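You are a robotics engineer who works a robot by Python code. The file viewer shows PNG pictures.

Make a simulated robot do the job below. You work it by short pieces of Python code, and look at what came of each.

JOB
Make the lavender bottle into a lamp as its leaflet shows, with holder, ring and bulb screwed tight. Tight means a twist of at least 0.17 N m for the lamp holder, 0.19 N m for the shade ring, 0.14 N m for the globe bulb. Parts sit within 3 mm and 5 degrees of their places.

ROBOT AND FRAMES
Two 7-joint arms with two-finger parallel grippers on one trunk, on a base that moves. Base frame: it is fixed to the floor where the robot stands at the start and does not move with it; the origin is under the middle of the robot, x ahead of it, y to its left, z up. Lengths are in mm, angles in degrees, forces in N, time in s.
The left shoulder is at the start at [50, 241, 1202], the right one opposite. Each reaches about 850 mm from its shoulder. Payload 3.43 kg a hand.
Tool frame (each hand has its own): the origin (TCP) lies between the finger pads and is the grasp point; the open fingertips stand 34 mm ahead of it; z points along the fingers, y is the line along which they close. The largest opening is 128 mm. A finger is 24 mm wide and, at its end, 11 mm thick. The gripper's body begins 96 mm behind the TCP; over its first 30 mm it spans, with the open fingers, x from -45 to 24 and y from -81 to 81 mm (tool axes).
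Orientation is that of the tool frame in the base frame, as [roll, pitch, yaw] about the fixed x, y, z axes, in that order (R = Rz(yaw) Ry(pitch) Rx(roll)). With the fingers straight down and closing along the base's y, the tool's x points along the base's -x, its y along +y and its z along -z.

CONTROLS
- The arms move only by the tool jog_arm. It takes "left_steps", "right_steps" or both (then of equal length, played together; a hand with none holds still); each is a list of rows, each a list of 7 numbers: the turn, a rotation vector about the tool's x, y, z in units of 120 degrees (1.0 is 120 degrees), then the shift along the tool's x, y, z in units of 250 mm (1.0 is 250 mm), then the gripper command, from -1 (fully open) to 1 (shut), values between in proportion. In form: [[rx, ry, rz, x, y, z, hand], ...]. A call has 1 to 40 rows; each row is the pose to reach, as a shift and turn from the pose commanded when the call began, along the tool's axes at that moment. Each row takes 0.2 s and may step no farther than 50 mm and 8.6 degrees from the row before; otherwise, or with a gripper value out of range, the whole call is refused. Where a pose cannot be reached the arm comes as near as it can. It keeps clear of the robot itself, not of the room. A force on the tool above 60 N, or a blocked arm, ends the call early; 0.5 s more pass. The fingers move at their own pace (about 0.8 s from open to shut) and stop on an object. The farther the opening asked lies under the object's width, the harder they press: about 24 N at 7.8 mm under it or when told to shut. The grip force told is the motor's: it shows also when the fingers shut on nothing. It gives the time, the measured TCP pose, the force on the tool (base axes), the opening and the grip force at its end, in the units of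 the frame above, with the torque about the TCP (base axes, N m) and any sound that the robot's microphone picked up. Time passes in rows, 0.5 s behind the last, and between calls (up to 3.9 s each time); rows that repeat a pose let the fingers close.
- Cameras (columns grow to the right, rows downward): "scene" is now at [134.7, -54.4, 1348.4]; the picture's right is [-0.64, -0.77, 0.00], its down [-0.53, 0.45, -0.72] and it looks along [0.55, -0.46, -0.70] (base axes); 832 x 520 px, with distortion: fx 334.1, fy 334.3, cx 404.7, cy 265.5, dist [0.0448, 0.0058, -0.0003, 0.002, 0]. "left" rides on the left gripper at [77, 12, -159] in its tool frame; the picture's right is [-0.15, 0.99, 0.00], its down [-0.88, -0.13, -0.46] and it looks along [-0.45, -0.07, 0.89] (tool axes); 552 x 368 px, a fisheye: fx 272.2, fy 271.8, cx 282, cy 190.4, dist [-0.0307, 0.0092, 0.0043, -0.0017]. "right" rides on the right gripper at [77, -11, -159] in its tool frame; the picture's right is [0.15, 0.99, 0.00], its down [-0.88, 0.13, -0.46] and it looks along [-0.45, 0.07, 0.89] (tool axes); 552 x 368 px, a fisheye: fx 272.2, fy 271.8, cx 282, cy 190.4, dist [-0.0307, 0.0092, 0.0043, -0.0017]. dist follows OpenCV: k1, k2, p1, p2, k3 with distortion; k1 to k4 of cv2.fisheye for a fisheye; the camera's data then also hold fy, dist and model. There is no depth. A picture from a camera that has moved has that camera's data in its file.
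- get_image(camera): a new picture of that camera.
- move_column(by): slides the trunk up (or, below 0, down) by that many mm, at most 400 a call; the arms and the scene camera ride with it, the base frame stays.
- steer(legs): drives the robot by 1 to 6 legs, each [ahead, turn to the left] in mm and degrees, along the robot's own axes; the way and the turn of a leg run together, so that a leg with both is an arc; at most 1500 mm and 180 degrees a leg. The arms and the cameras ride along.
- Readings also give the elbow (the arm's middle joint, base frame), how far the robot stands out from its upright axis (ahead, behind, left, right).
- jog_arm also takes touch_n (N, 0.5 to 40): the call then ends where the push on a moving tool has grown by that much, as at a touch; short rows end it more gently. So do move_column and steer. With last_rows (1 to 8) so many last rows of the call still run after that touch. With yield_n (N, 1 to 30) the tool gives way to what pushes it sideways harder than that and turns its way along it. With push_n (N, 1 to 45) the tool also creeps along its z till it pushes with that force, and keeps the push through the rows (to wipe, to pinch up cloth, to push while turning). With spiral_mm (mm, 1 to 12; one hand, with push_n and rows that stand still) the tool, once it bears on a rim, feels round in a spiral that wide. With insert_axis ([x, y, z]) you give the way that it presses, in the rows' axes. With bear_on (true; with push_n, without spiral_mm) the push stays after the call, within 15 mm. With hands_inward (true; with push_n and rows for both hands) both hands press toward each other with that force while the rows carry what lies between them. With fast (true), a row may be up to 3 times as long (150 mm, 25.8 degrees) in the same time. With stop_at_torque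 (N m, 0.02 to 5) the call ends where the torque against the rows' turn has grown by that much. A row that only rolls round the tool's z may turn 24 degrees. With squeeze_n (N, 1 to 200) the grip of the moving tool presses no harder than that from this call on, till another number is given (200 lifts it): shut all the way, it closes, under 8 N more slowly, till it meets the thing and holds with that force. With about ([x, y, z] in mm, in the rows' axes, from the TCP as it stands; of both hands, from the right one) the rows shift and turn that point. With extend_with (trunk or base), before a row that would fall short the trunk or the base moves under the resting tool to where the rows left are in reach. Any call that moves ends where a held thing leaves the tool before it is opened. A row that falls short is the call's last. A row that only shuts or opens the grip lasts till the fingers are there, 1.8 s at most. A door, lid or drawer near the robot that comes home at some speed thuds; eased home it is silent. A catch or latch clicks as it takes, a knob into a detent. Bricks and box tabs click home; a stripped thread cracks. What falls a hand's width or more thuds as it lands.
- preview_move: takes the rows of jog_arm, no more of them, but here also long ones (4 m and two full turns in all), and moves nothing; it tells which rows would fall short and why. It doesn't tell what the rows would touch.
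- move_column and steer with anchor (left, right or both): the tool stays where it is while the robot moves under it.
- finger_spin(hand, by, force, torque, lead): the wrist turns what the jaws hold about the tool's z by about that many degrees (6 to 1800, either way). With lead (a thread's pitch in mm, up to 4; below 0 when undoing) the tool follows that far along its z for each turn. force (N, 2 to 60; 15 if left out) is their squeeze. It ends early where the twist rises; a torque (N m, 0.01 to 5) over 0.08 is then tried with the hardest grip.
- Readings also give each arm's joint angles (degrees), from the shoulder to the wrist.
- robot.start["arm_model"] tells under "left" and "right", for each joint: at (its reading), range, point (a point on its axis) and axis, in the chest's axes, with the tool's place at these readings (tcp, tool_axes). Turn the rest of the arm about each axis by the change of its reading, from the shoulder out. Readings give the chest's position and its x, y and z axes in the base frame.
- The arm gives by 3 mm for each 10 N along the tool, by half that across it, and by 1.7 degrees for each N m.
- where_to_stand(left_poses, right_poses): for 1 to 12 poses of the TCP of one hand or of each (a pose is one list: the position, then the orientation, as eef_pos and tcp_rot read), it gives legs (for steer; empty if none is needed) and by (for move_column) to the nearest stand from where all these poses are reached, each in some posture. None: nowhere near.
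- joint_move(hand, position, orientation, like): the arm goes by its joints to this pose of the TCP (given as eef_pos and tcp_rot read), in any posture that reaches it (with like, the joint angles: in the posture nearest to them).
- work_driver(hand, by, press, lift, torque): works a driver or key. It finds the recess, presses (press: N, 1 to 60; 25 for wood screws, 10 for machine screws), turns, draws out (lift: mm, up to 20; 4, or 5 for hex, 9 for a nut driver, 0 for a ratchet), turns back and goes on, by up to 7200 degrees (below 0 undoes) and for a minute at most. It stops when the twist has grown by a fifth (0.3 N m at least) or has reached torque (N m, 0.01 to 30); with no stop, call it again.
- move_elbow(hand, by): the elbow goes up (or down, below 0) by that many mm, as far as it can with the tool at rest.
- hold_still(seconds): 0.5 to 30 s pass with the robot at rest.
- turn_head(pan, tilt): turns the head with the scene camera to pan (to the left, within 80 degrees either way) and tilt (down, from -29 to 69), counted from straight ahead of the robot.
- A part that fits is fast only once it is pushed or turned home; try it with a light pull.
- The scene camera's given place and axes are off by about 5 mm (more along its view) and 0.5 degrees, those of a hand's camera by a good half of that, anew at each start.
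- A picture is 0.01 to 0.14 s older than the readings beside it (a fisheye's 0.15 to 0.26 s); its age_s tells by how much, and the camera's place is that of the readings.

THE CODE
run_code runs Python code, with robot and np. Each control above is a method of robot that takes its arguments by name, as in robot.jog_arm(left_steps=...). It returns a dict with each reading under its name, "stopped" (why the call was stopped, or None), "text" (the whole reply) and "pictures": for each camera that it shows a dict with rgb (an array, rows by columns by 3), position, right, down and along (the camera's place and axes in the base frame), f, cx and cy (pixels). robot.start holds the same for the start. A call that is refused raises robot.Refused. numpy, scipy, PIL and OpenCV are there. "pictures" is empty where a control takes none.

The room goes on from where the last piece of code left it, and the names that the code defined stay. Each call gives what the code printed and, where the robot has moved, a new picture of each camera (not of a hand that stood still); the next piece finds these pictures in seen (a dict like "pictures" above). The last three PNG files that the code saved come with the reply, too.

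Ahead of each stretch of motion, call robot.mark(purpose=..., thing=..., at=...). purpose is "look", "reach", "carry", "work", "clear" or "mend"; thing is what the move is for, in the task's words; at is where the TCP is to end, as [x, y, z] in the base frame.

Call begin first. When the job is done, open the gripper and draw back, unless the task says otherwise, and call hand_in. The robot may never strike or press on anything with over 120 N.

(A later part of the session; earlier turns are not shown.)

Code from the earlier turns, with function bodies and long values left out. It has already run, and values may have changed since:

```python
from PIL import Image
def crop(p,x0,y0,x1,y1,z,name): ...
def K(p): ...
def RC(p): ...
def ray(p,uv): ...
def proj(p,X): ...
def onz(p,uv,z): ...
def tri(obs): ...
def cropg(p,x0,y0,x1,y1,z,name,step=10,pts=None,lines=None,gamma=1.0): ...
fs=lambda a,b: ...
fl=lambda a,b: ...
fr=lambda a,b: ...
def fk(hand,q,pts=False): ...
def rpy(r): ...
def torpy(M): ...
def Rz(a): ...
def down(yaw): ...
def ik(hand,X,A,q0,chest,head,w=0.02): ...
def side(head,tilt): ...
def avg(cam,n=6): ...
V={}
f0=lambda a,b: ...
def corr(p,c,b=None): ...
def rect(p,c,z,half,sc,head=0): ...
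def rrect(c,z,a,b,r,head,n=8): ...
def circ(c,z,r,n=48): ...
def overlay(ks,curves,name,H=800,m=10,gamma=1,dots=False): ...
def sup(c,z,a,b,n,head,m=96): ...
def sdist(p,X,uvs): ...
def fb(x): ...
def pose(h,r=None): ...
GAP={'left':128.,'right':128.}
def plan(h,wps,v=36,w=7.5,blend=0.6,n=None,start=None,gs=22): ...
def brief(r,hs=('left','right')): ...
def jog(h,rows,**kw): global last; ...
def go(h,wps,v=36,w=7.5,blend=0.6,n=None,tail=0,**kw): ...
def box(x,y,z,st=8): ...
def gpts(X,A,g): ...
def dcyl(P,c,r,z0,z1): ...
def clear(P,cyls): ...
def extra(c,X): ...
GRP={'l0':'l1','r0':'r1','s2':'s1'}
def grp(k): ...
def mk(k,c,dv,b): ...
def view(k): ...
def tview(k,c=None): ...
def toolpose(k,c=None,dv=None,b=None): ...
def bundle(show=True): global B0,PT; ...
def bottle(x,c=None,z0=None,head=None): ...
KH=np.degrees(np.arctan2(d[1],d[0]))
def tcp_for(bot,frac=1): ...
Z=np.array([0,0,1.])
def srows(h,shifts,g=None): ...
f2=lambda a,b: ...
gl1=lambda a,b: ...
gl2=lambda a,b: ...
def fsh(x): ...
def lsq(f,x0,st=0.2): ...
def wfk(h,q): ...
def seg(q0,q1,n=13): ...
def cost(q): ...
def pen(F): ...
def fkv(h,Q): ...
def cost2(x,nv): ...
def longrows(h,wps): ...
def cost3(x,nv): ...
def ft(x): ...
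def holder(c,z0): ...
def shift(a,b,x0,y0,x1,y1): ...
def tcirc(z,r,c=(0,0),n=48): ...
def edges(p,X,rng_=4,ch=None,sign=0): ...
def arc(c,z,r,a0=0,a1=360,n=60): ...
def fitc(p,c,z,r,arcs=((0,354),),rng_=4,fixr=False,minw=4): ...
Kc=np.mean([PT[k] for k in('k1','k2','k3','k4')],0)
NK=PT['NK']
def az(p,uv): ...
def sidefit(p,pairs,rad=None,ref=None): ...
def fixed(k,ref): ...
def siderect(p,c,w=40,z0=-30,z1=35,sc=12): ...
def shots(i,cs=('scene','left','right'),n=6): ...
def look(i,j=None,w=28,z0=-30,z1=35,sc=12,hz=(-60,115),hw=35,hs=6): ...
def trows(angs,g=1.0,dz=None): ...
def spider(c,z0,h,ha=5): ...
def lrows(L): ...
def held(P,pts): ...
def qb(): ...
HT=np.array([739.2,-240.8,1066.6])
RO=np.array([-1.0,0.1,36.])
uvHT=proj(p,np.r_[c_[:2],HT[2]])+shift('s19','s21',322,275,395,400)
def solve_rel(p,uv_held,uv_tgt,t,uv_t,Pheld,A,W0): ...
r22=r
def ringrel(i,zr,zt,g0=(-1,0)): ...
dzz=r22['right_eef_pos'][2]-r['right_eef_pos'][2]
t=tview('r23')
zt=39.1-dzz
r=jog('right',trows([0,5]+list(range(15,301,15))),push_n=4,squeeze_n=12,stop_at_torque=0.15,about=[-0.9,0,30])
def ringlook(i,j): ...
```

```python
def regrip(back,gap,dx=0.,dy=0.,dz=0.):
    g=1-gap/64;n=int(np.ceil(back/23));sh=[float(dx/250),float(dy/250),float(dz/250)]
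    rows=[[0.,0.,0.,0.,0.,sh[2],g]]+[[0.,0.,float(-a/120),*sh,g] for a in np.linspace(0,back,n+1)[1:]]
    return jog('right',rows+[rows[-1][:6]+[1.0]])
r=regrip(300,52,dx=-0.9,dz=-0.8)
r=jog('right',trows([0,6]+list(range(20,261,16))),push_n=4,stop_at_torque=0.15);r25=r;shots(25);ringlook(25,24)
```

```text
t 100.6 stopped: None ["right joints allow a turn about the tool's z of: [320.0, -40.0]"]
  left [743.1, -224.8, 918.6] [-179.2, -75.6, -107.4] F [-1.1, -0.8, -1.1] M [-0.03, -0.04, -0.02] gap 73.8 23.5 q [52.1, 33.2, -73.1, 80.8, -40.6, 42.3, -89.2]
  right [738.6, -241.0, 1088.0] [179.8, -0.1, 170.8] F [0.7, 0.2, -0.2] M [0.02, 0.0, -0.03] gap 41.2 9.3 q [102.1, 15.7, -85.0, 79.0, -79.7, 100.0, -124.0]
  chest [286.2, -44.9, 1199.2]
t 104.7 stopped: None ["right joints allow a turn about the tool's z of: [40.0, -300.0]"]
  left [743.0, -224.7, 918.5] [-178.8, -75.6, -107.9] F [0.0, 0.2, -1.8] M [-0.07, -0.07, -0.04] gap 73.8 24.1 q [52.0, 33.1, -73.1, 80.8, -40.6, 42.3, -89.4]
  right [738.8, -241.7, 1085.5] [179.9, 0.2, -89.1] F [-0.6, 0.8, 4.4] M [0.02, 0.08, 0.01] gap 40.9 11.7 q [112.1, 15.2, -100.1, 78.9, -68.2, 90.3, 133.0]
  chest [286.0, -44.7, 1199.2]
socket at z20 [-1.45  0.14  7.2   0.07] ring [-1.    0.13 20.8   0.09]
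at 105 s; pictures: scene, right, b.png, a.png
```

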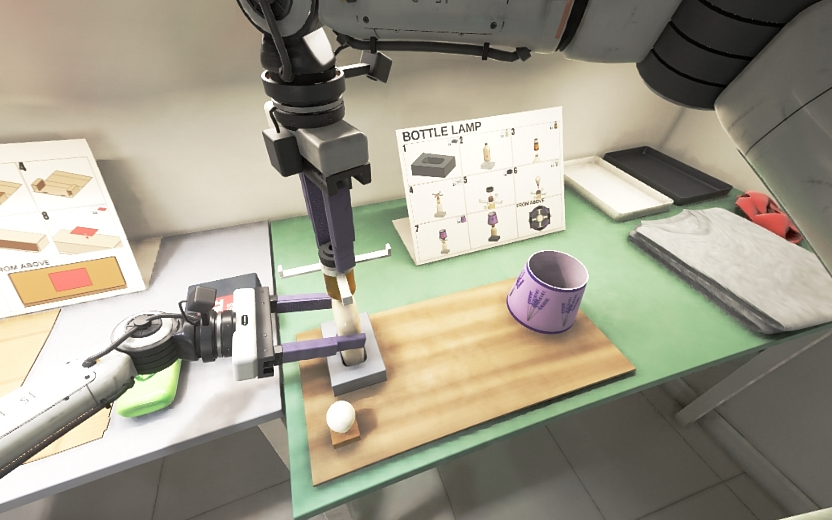

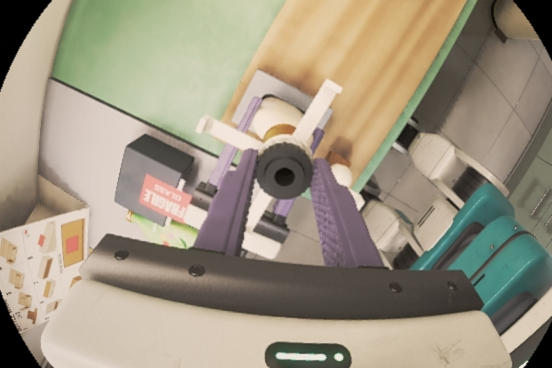

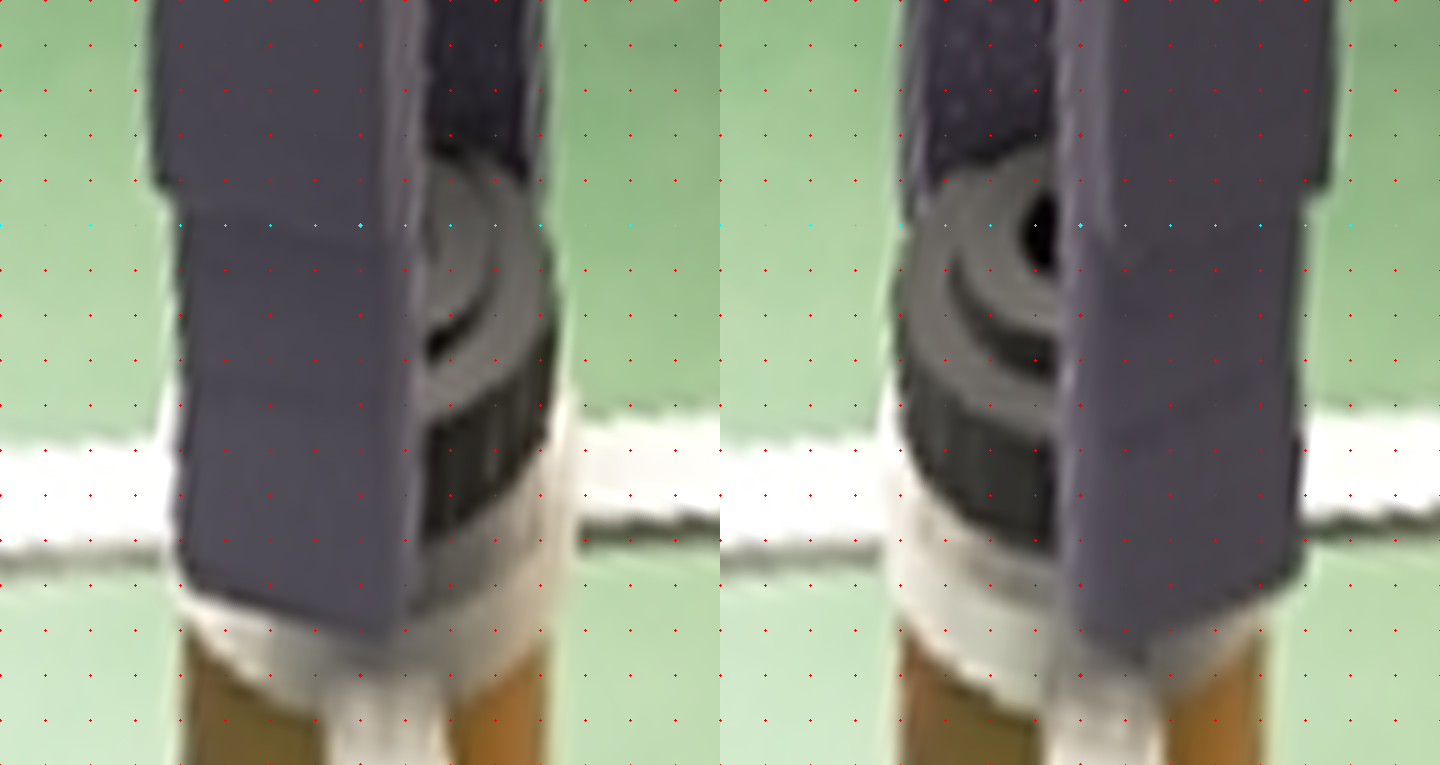

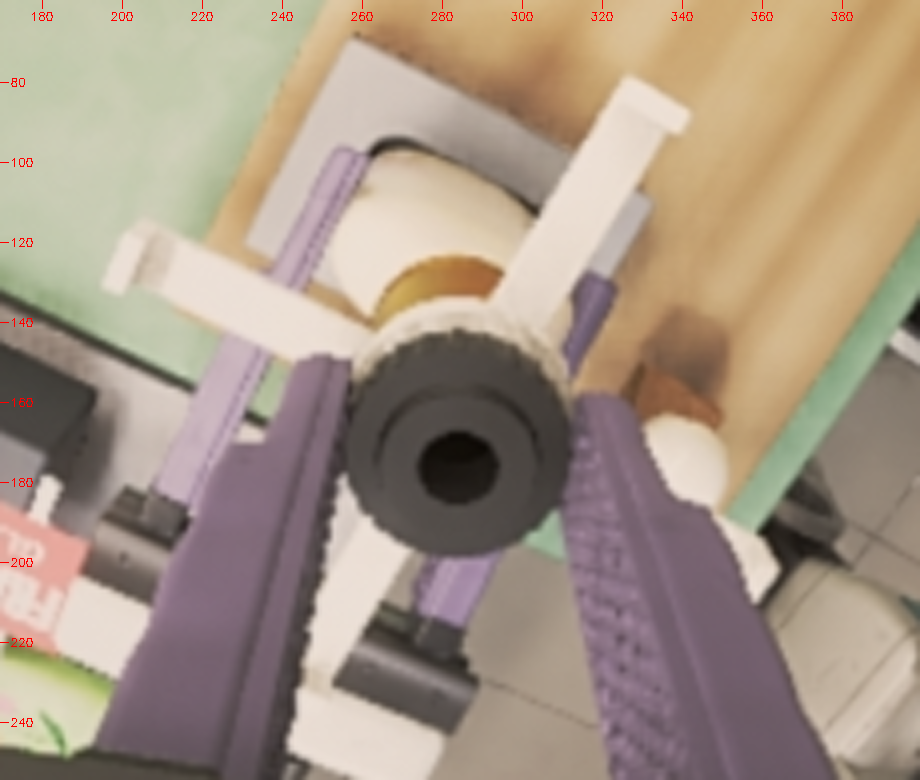

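```python
r=regrip(260,52,dx=-0.3,dz=-1.6)
r=jog('right',trows([0,6]+list(range(18,247,12))),push_n=3.5,stop_at_torque=0.15);r26=r;shots(26);ringlook(26,25)
```

```text
t 108.7 stopped: None ["right joints allow a turn about the tool's z of: [300.0, -40.0]"]
  left [743.2, -224.8, 918.6] [-179.3, -75.6, -107.5] F [0.6, -0.9, -1.6] M [0.01, -0.03, -0.05] gap 73.8 24.2 q [52.1, 33.1, -73.1, 80.8, -40.6, 42.3, -89.3]
  right [739.0, -241.4, 1085.4] [179.8, -0.1, 170.4] F [-0.2, 0.8, 0.9] M [-0.01, 0.0, 0.04] gap 40.9 11.0 q [100.5, 15.5, -83.0, 78.9, -81.5, 101.4, -123.5]
  chest [286.2, -44.9, 1199.3]
t 113.5 stopped: None ["right joints allow a turn about the tool's z of: [50.0, -290.0]"]
  left [743.0, -224.8, 918.6] [-178.8, -75.5, -107.9] F [-0.5, -0.1, -1.1] M [0.0, -0.1, -0.03] gap 73.8 23.7 q [52.1, 33.2, -73.1, 80.8, -40.6, 42.3, -89.3]
  right [737.8, -240.8, 1085.0] [-179.9, 0.2, -75.7] F [-0.1, 0.1, 3.2] M [0.0, 0.06, 0.0] gap 40.9 10.8 q [108.5, 15.8, -95.0, 79.3, -72.5, 93.3, 120.9]
  chest [286.0, -44.8, 1199.3]
socket at z20 [-1.66  0.23  7.29  0.08] ring [-0.76  0.14 20.8   0.09]
at 113 s; pictures: scene, right, b.png, a.png
```

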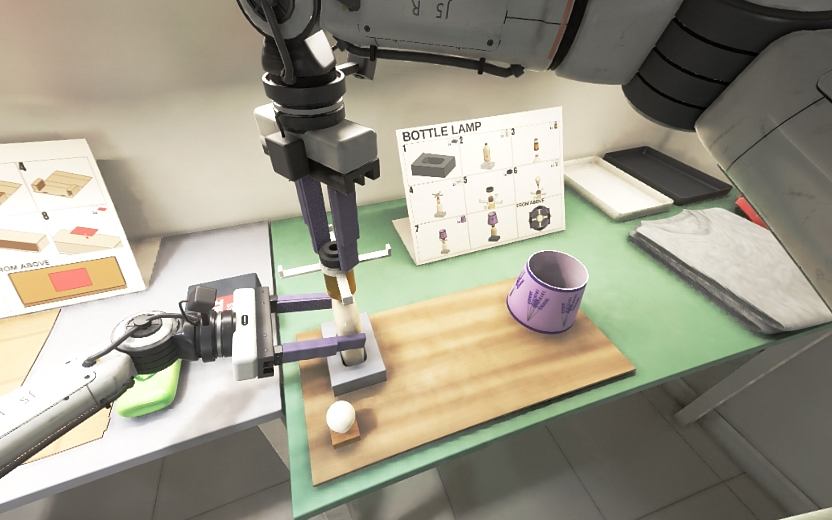

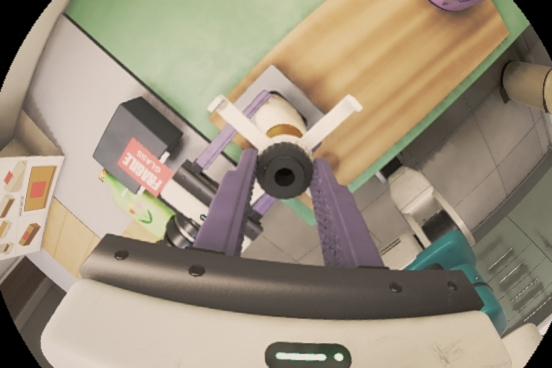

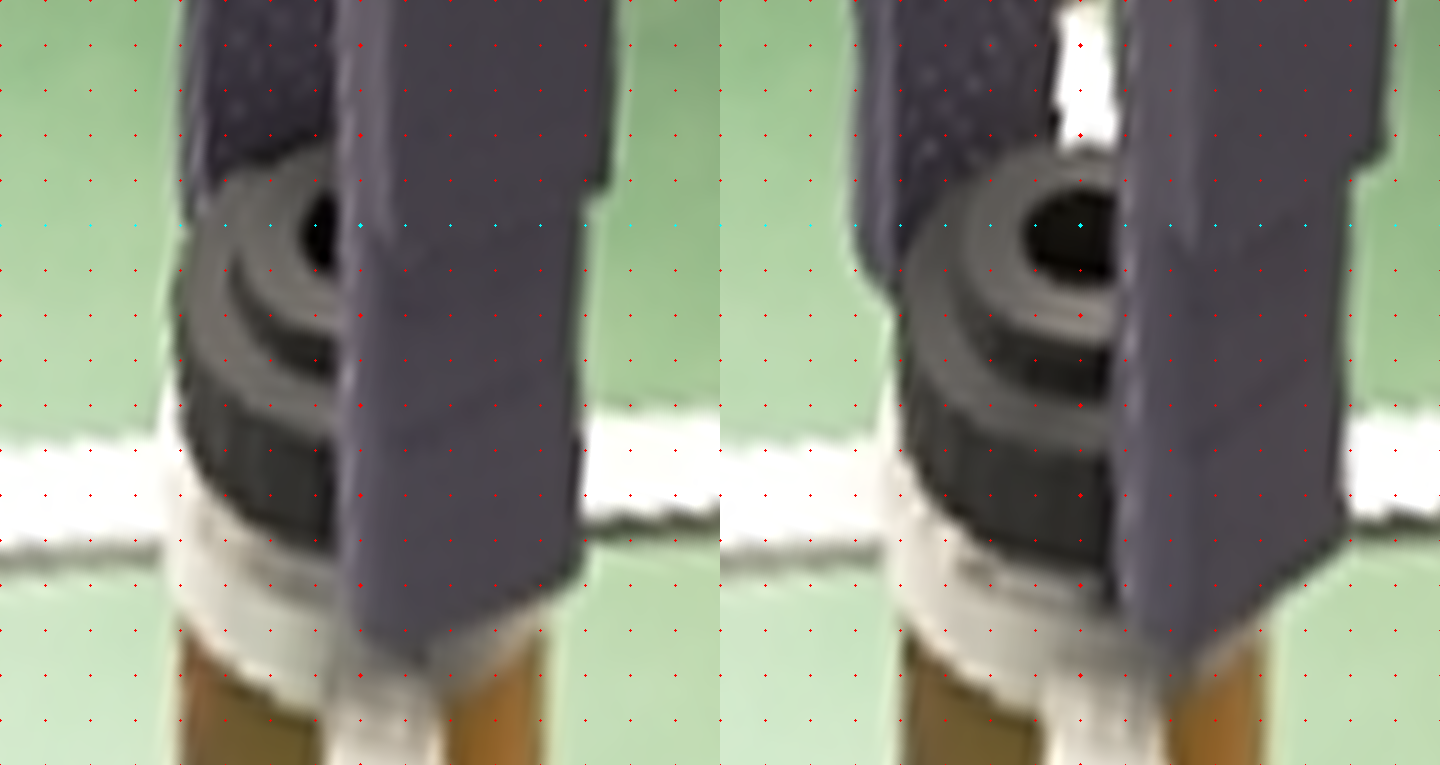

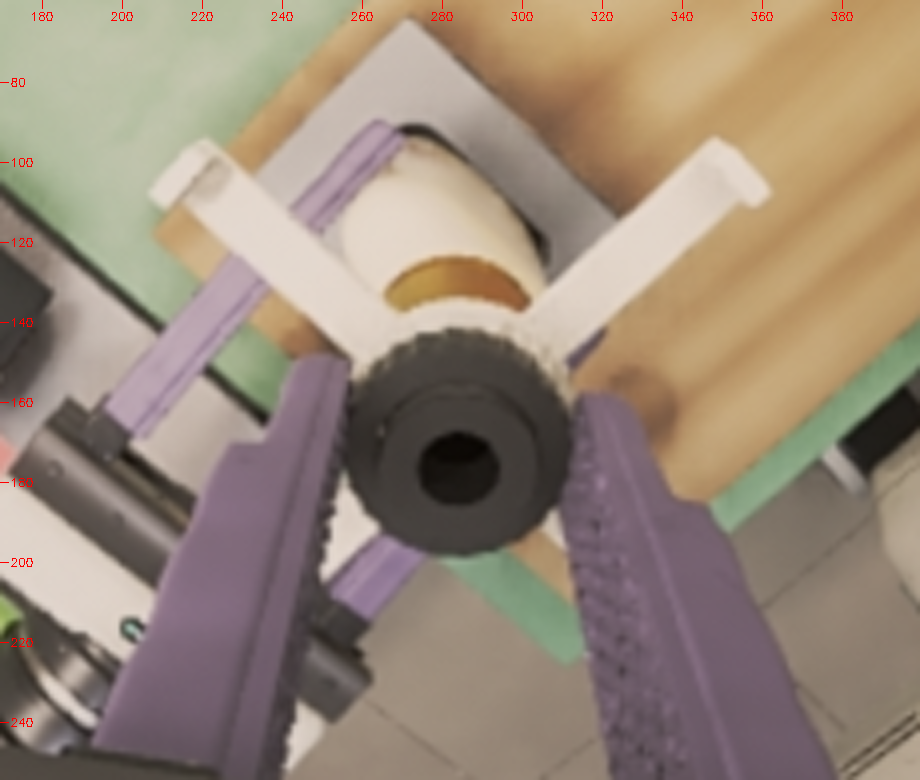

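```python
r=robot.finger_spin(hand='right',by=720,force=14,torque=0.28,lead=2.0);last=r;r27=r;brief(r);GAP['right']=r['right_finger_gap']
shots(27);ringlook(27,26)
```

```text
t 134.5 stopped: the twist at the wrist rose to the torque asked for ['left_mean force: [0.59, -0.89, -0.92]', 'right_mean force: [-0.29, 0.2, -0.1]', 'fingers rolled: 289.0', 'strokes: 4']
  left [743.2, -224.8, 918.5] [-178.9, -75.6, -107.9] F [0.7, -0.3, -1.8] M [-0.06, -0.07, -0.02] gap 73.8 23.6 q [52.0, 33.2, -73.0, 80.8, -40.6, 42.3, -89.4]
  right [739.1, -241.1, 1081.7] [179.7, 0.4, 54.0] F [-0.8, -0.2, 0.3] M [0.02, 0.01, 0.02] gap 62.3 0.1 q [100.0, 15.1, -82.8, 78.9, -82.5, 101.8, -6.7]
  chest [286.3, -44.9, 1199.3]
socket at z20 [-2.63 -0.32  7.31  0.08] ring [-0.66 -0.7  20.8   0.16]
at 135 s; pictures: scene, right, b.png, a.png
```

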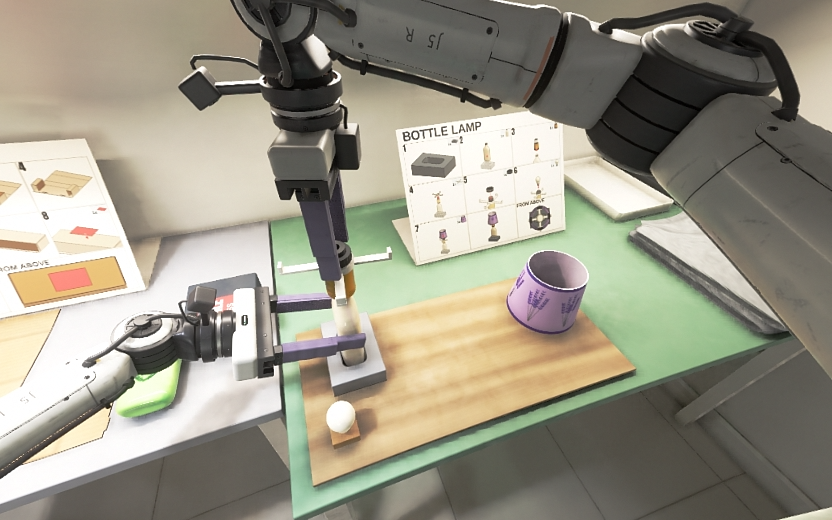

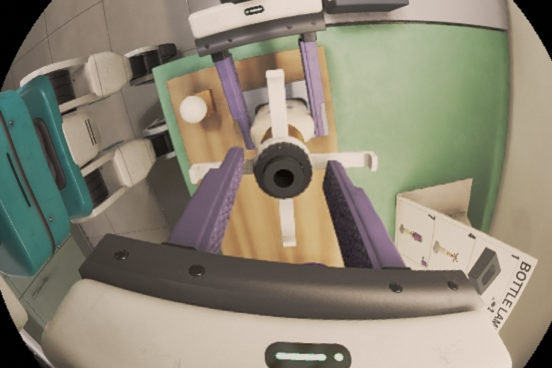

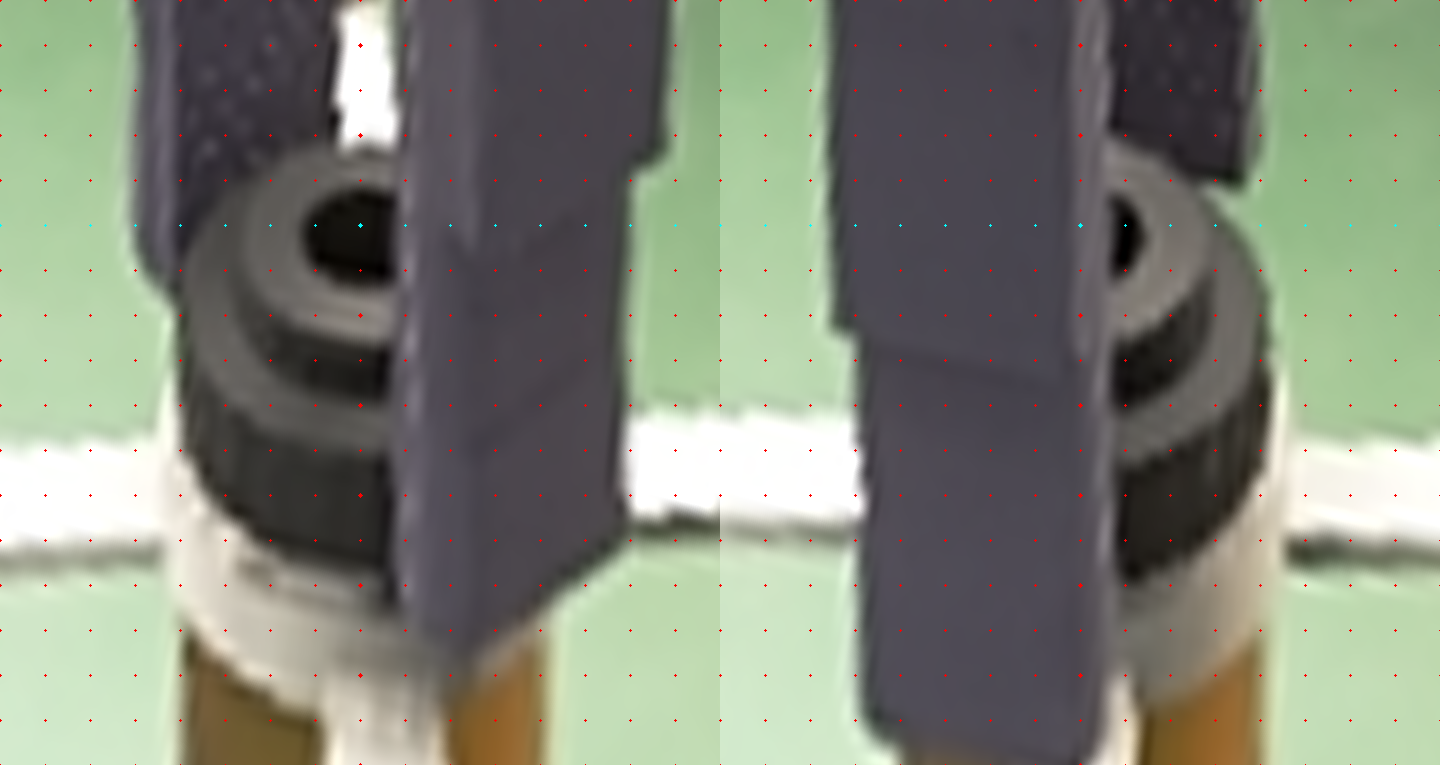

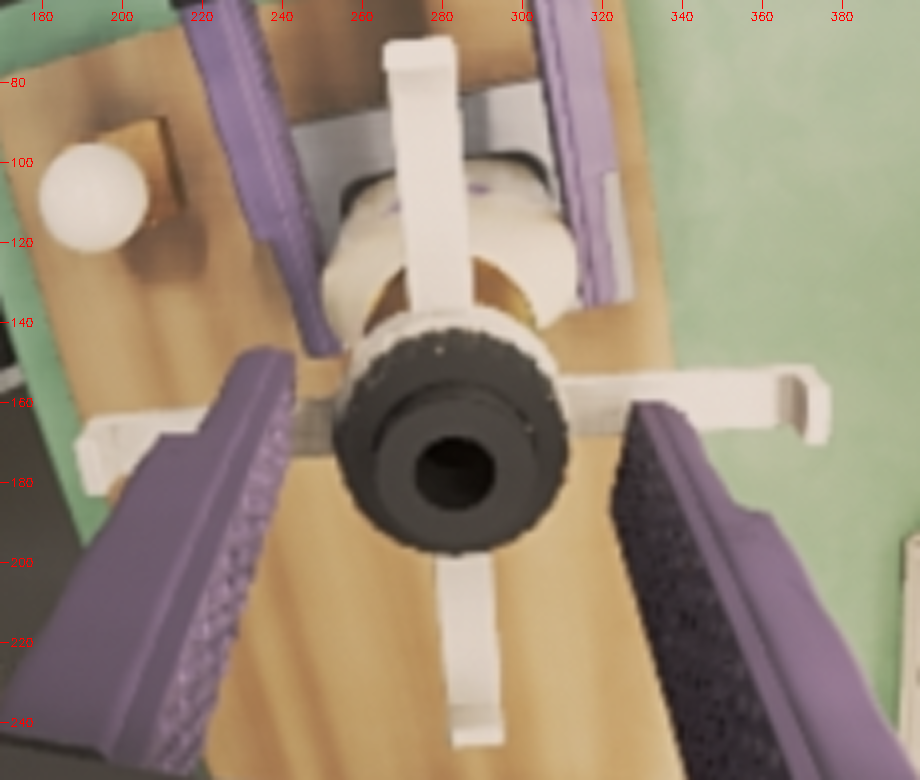

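```python
f1=cropg(V['s27'],260,205,400,320,8,'b.png',10)
A_=np.hstack([siderect(fixed('l%d'%k,'l10'),NK,24,-22,30,10) for k in(14,19,26,27)]);Image.fromarray(A_).save('a.png')
for a_,b_ in((14,19),(19,26),(26,27),(14,27)): print(a_,b_,shift('l%d'%a_,'l%d'%b_,224,52,294,78)-shift('l%d'%a_,'l%d'%b_,250,170,315,240))
t=tview('r27');gq=lambda a,b:np.array([(a+.5)/4-.5+170,(b+.5)/4-.5+60])
Q=onz(t,np.array([gq(93,458),gq(819,404),gq(419,56),gq(478,735)]),33)
Bq=onz(t,np.array([gq(297,127),gq(533,82)]),242)
ang=lambda d:np.degrees(np.arctan2(d[1],d[0]))
print(Q,ang(Q[1]-Q[0]),ang(Q[2]-Q[3]),ang(Bq[1]-Bq[0]))
```

```text
14 19 [0.2  0.01]
19 26 [-0.18 -0.15]
26 27 [0.43 0.11]
14 27 [ 0.48 -0.07]
[[-15.11 -71.21  33.  ]
 [ 17.41  69.09  33.  ]
 [ 69.27 -17.23  33.  ]
 [-70.6   15.4   33.  ]] 76.94825237890835 -13.130006329802658 70.82170261549358
at 135 s; pictures: b.png, a.png
```

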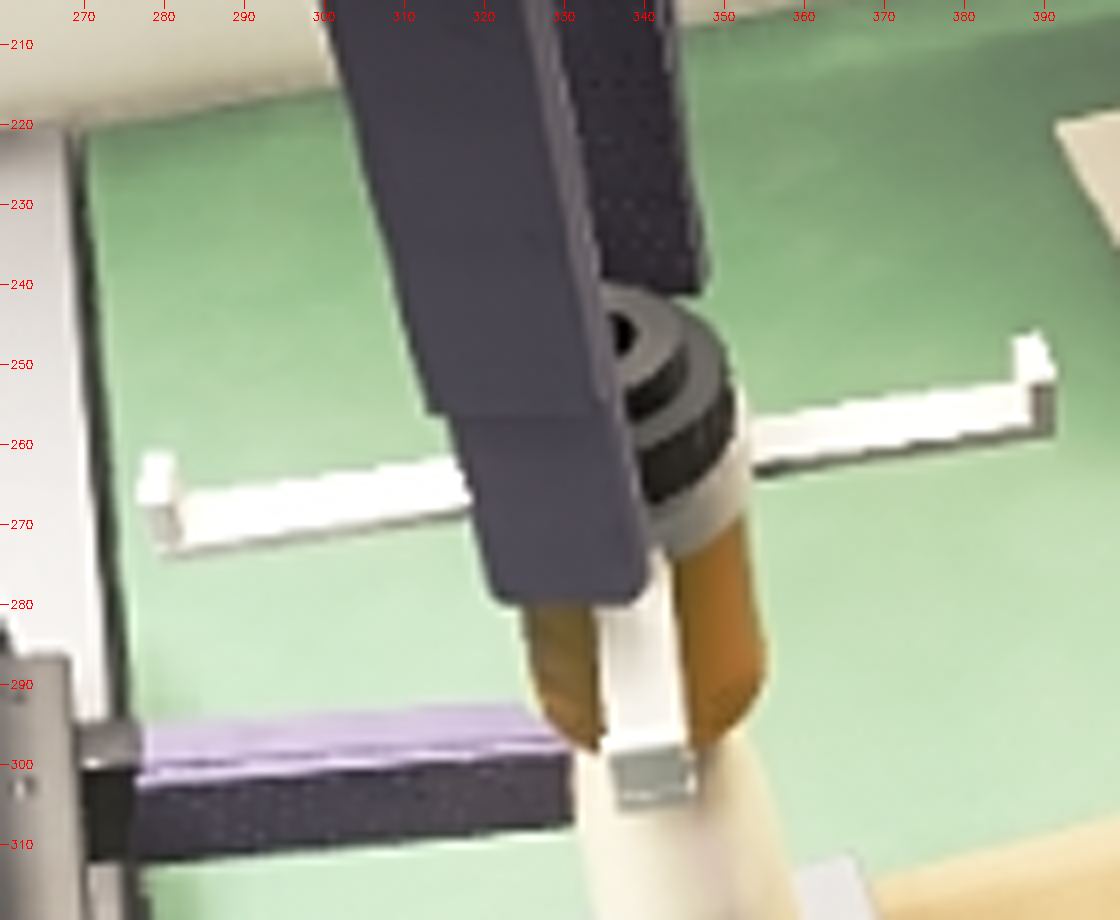

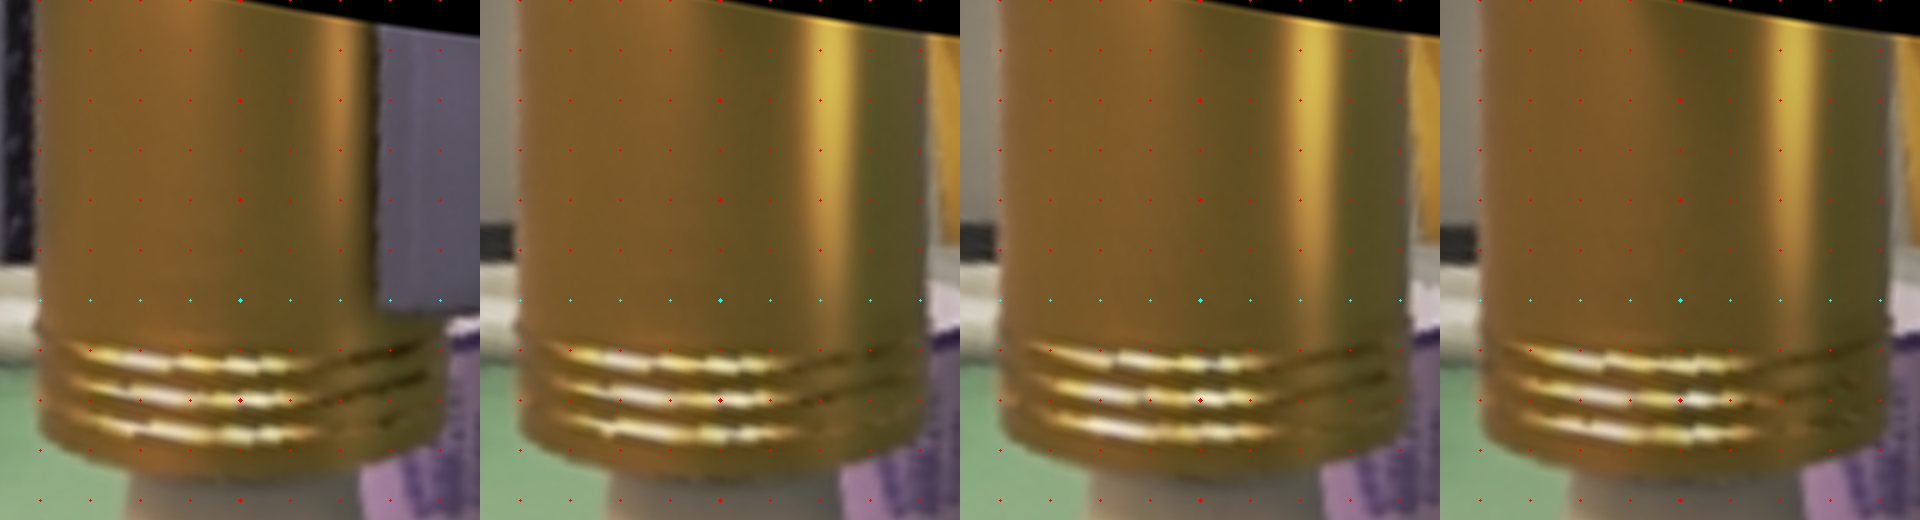

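```python
X27,A27=pose('right',r27)
robot.mark(purpose="mend",thing="shade carrier (white cross)",at=list(map(float,X27-Z*9.5)))
def rw(a,x,y,z,g): return [0.,0.,float(a/120),float(x/250),float(y/250),float(z/250),float(np.clip(1-g/64,-1,1))]
rows=[rw(-10,0,0,0,61),rw(-30,0,0,0,61),rw(-50,0,0,0,61),rw(-58,-.3,-.7,2,61),rw(-58,-.3,-.7,7,58),rw(-58,-.3,-.7,9.5,56),rw(-58,-.3,-.7,9.5,0)]
r=jog('right',rows,squeeze_n=10)
r=jog('right',trows([-1,-2,-3,-4,-5,-6]),stop_at_torque=0.08);r28=r;shots(28)
f1=cropg(V['s28'],260,205,400,320,8,'b.png',10);gq=cropg(V['r28'],170,60,400,255,4,'a.png',20)
```

```text
t 137.1 stopped: None ["right joints allow a turn about the tool's z of: [240.0, -100.0]"]
  left [743.4, -224.7, 918.6] [-179.2, -75.5, -107.5] F [0.4, 0.2, 0.1] M [0.0, -0.07, 0.02] gap 73.8 23.7 q [52.1, 33.2, -73.2, 80.9, -40.6, 42.2, -89.1]
  right [737.6, -240.6, 1072.7] [-179.7, 0.3, 111.8] F [0.3, -1.0, 0.4] M [-0.09, 0.13, 0.01] gap 44.9 7.1 q [100.2, 15.6, -84.7, 79.9, -81.8, 99.9, -64.4]
  chest [286.3, -44.9, 1201.5]
t 137.9 stopped: stopped in row 2 (right hand): the torque grew by the amount asked; the commanded pose is now the measured one ["right joints allow a turn about the tool's z of: [240.0, -100.0]", 'stopped in row 2 (right hand): the torque grew by the amount asked; the commanded pose is now the measured one']
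  left [743.7, -225.3, 919.8] [-179.4, -75.6, -107.1] F [1.8, 1.0, -0.2] M [-0.07, -0.02, -0.06] gap 73.8 23.0 q [52.0, 33.2, -73.0, 80.7, -40.5, 42.4, -89.3]
  right [738.3, -240.3, 1073.7] [-179.6, 0.4, 112.2] F [-0.9, -0.5, 0.5] M [0.0, -0.02, 0.07] gap 44.7 9.3 q [100.2, 15.3, -84.8, 79.5, -81.8, 100.0, -64.9]
  chest [286.3, -44.9, 1201.6]
at 138 s; pictures: scene, right, b.png, a.png
```

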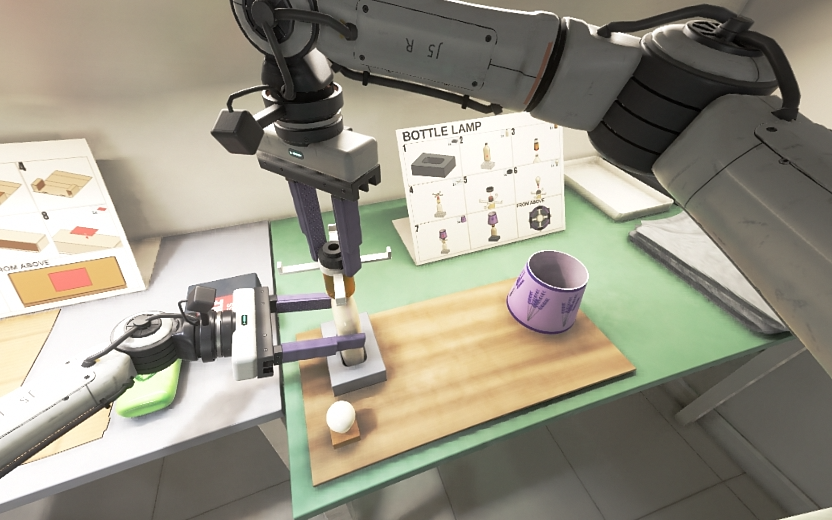

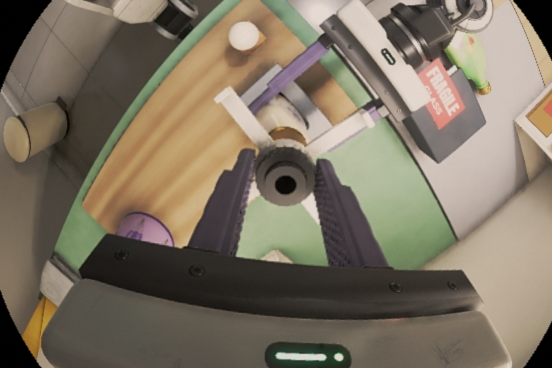

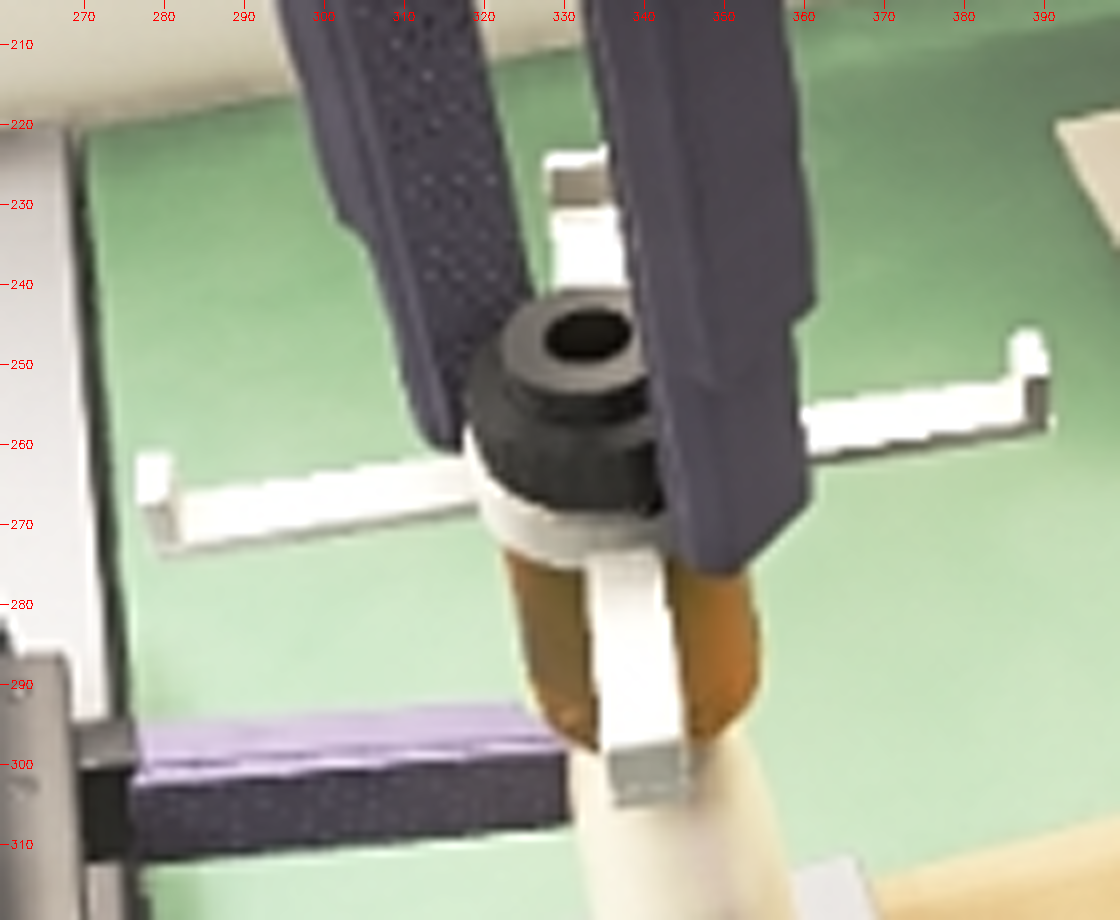

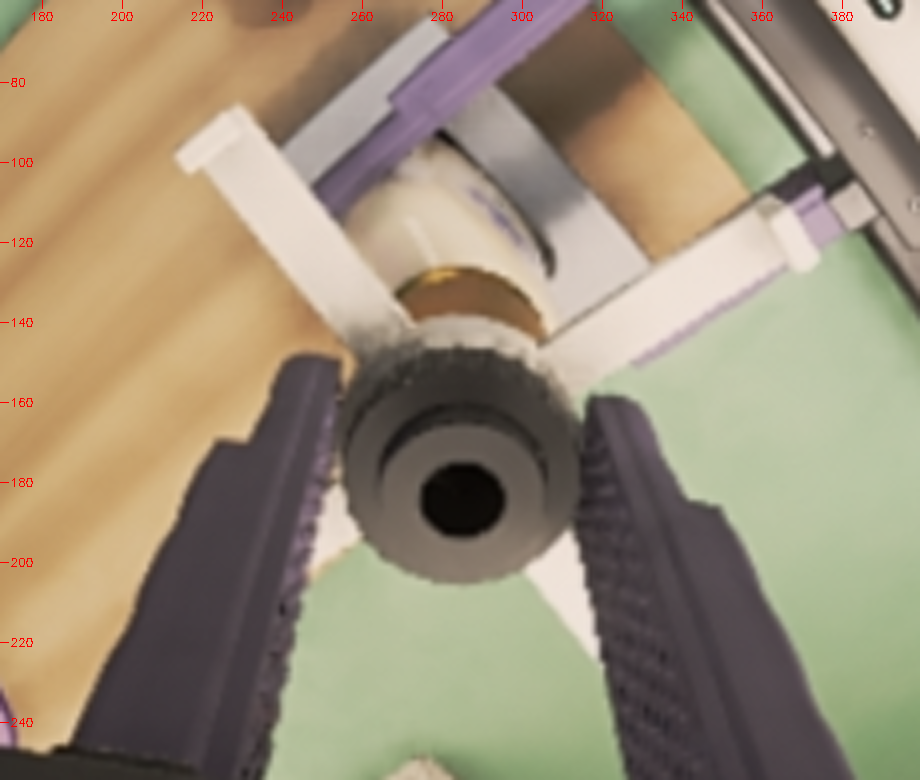

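```python
r=jog('right',trows([-.7,-1.4,-2,-2]));r29=r;shots(29)
def crosshead(i,ref=28):
    out=[]
    for uv in((278.9,264.1),(388.0,247.5)):
        u,v=int(uv[0]),int(uv[1]);d=shift('s%d'%ref,'s%d'%i,u-7,v-9,u+9 if u<300 else u+6,v+16)-shift('s%d'%ref,'s%d'%i,322,365,395,400);out.append(onz(view('s21'),np.array(uv)+d,HT[2]-16.5))
    return ang(out[0]-out[1])-90-KH
print(crosshead(28),crosshead(29),'in hand',shift('r28','r29',218,92,250,128),'bottle in left',shift('l28','l29',250,170,315,240),'left bg',shift('l28','l29',400,90,470,180))
```

```text
t 138.8 stopped: None ["right joints allow a turn about the tool's z of: [240.0, -100.0]"]
  left [743.5, -225.5, 919.8] [-179.8, -75.6, -106.4] F [0.1, -0.2, -1.0] M [-0.03, 0.05, 0.28] gap 73.8 24.3 q [51.9, 33.4, -73.1, 81.3, -40.6, 41.5, -88.9]
  right [738.3, -240.7, 1073.7] [-179.6, 0.3, 113.5] F [-0.6, -1.1, 0.0] M [0.01, -0.02, -0.3] gap 44.9 9.8 q [100.1, 15.4, -84.7, 79.5, -81.9, 100.1, -66.2]
  chest [286.2, -44.8, 1201.6]
-4.776051886644932 -4.1938794204872885 in hand [ 0.02 -0.24] bottle in left [-0.02 -0.  ] left bg [0.33 0.11]
at 139 s; pictures: scene
```

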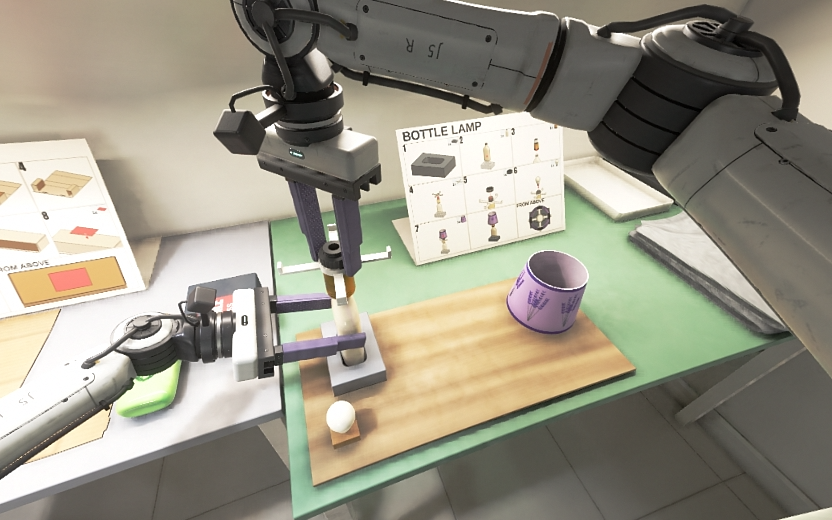

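```python
r=jog('right',trows([-1,-2,-3,-3]),squeeze_n=14);r30=r;shots(30)
print(crosshead(30),'in hand',shift('r28','r30',218,92,250,128),'left bg',shift('l28','l30',400,90,470,180))
```

```text
t 139.7 stopped: None ["right joints allow a turn about the tool's z of: [270.0, -100.0]"]
  left [743.5, -225.5, 919.8] [-179.8, -75.6, -106.4] F [-0.8, 0.1, -0.3] M [-0.03, 0.01, 0.32] gap 73.8 23.3 q [51.9, 33.4, -73.1, 81.3, -40.6, 41.5, -88.9]
  right [738.3, -240.7, 1073.7] [-179.6, 0.2, 116.4] F [-0.5, -0.1, 0.7] M [-0.01, 0.0, -0.33] gap 44.6 14.1 q [100.0, 15.4, -84.6, 79.5, -82.0, 100.2, -69.1]
  chest [286.2, -44.8, 1201.6]
-2.678895948258752 in hand [ 1.22 -2.05] left bg [0.37 0.13]
at 140 s; pictures: scene
```

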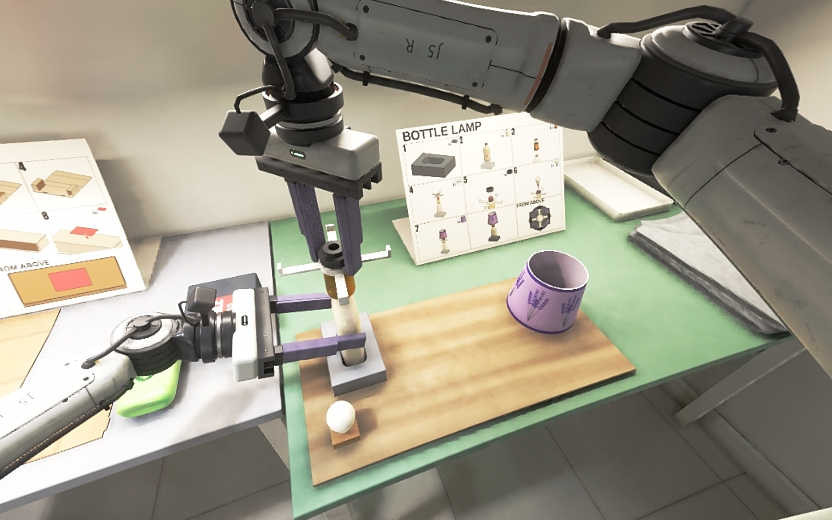

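```python
r=jog('right',trows([-1,-2,-3,-3]),squeeze_n=18);r31=r;shots(31)
print(crosshead(31),'in hand',shift('r30','r31',218,92,250,128),'left bg',shift('l28','l31',400,90,470,180))
t=tview('r31');X,A=pose('right')
def wview(k,X,A):
    t=tview(k);p=dict(t);p['position']=X+A@t['position'];p['right'],p['down'],p['along']=(A@RC(t)).T;return p
w=wview('r31',X,A)
Image.fromarray(np.hstack([rect(w,HT,1040.5,85,4.5,KH),rect(w,Kc,Kc[2],85,4.5,KH)])).save('a.png')
overlay([tview('r28'),tview('r31')],[tcirc(15,21),tcirc(26,23.4)],'b.png',H=750,dots=True,m=3,gamma=.6)
```

```text
t 140.7 stopped: None ["right joints allow a turn about the tool's z of: [250.0, -100.0]"]
  left [743.5, -225.5, 919.8] [-179.6, -75.5, -106.4] F [0.7, -0.1, -0.5] M [-0.05, 0.02, 0.32] gap 73.8 23.9 q [51.9, 33.4, -73.1, 81.3, -40.6, 41.5, -88.9]
  right [738.3, -240.8, 1073.7] [-179.5, 0.3, 119.7] F [-0.5, 0.4, 0.1] M [-0.01, -0.02, -0.3] gap 44.6 13.8 q [99.9, 15.4, -84.4, 79.6, -82.1, 100.2, -72.3]
  chest [286.2, -44.8, 1201.6]
0.3736194657212373 in hand [-0.35 -0.42] left bg [0.37 0.11]
at 141 s; pictures: scene, right, a.png, b.png
```

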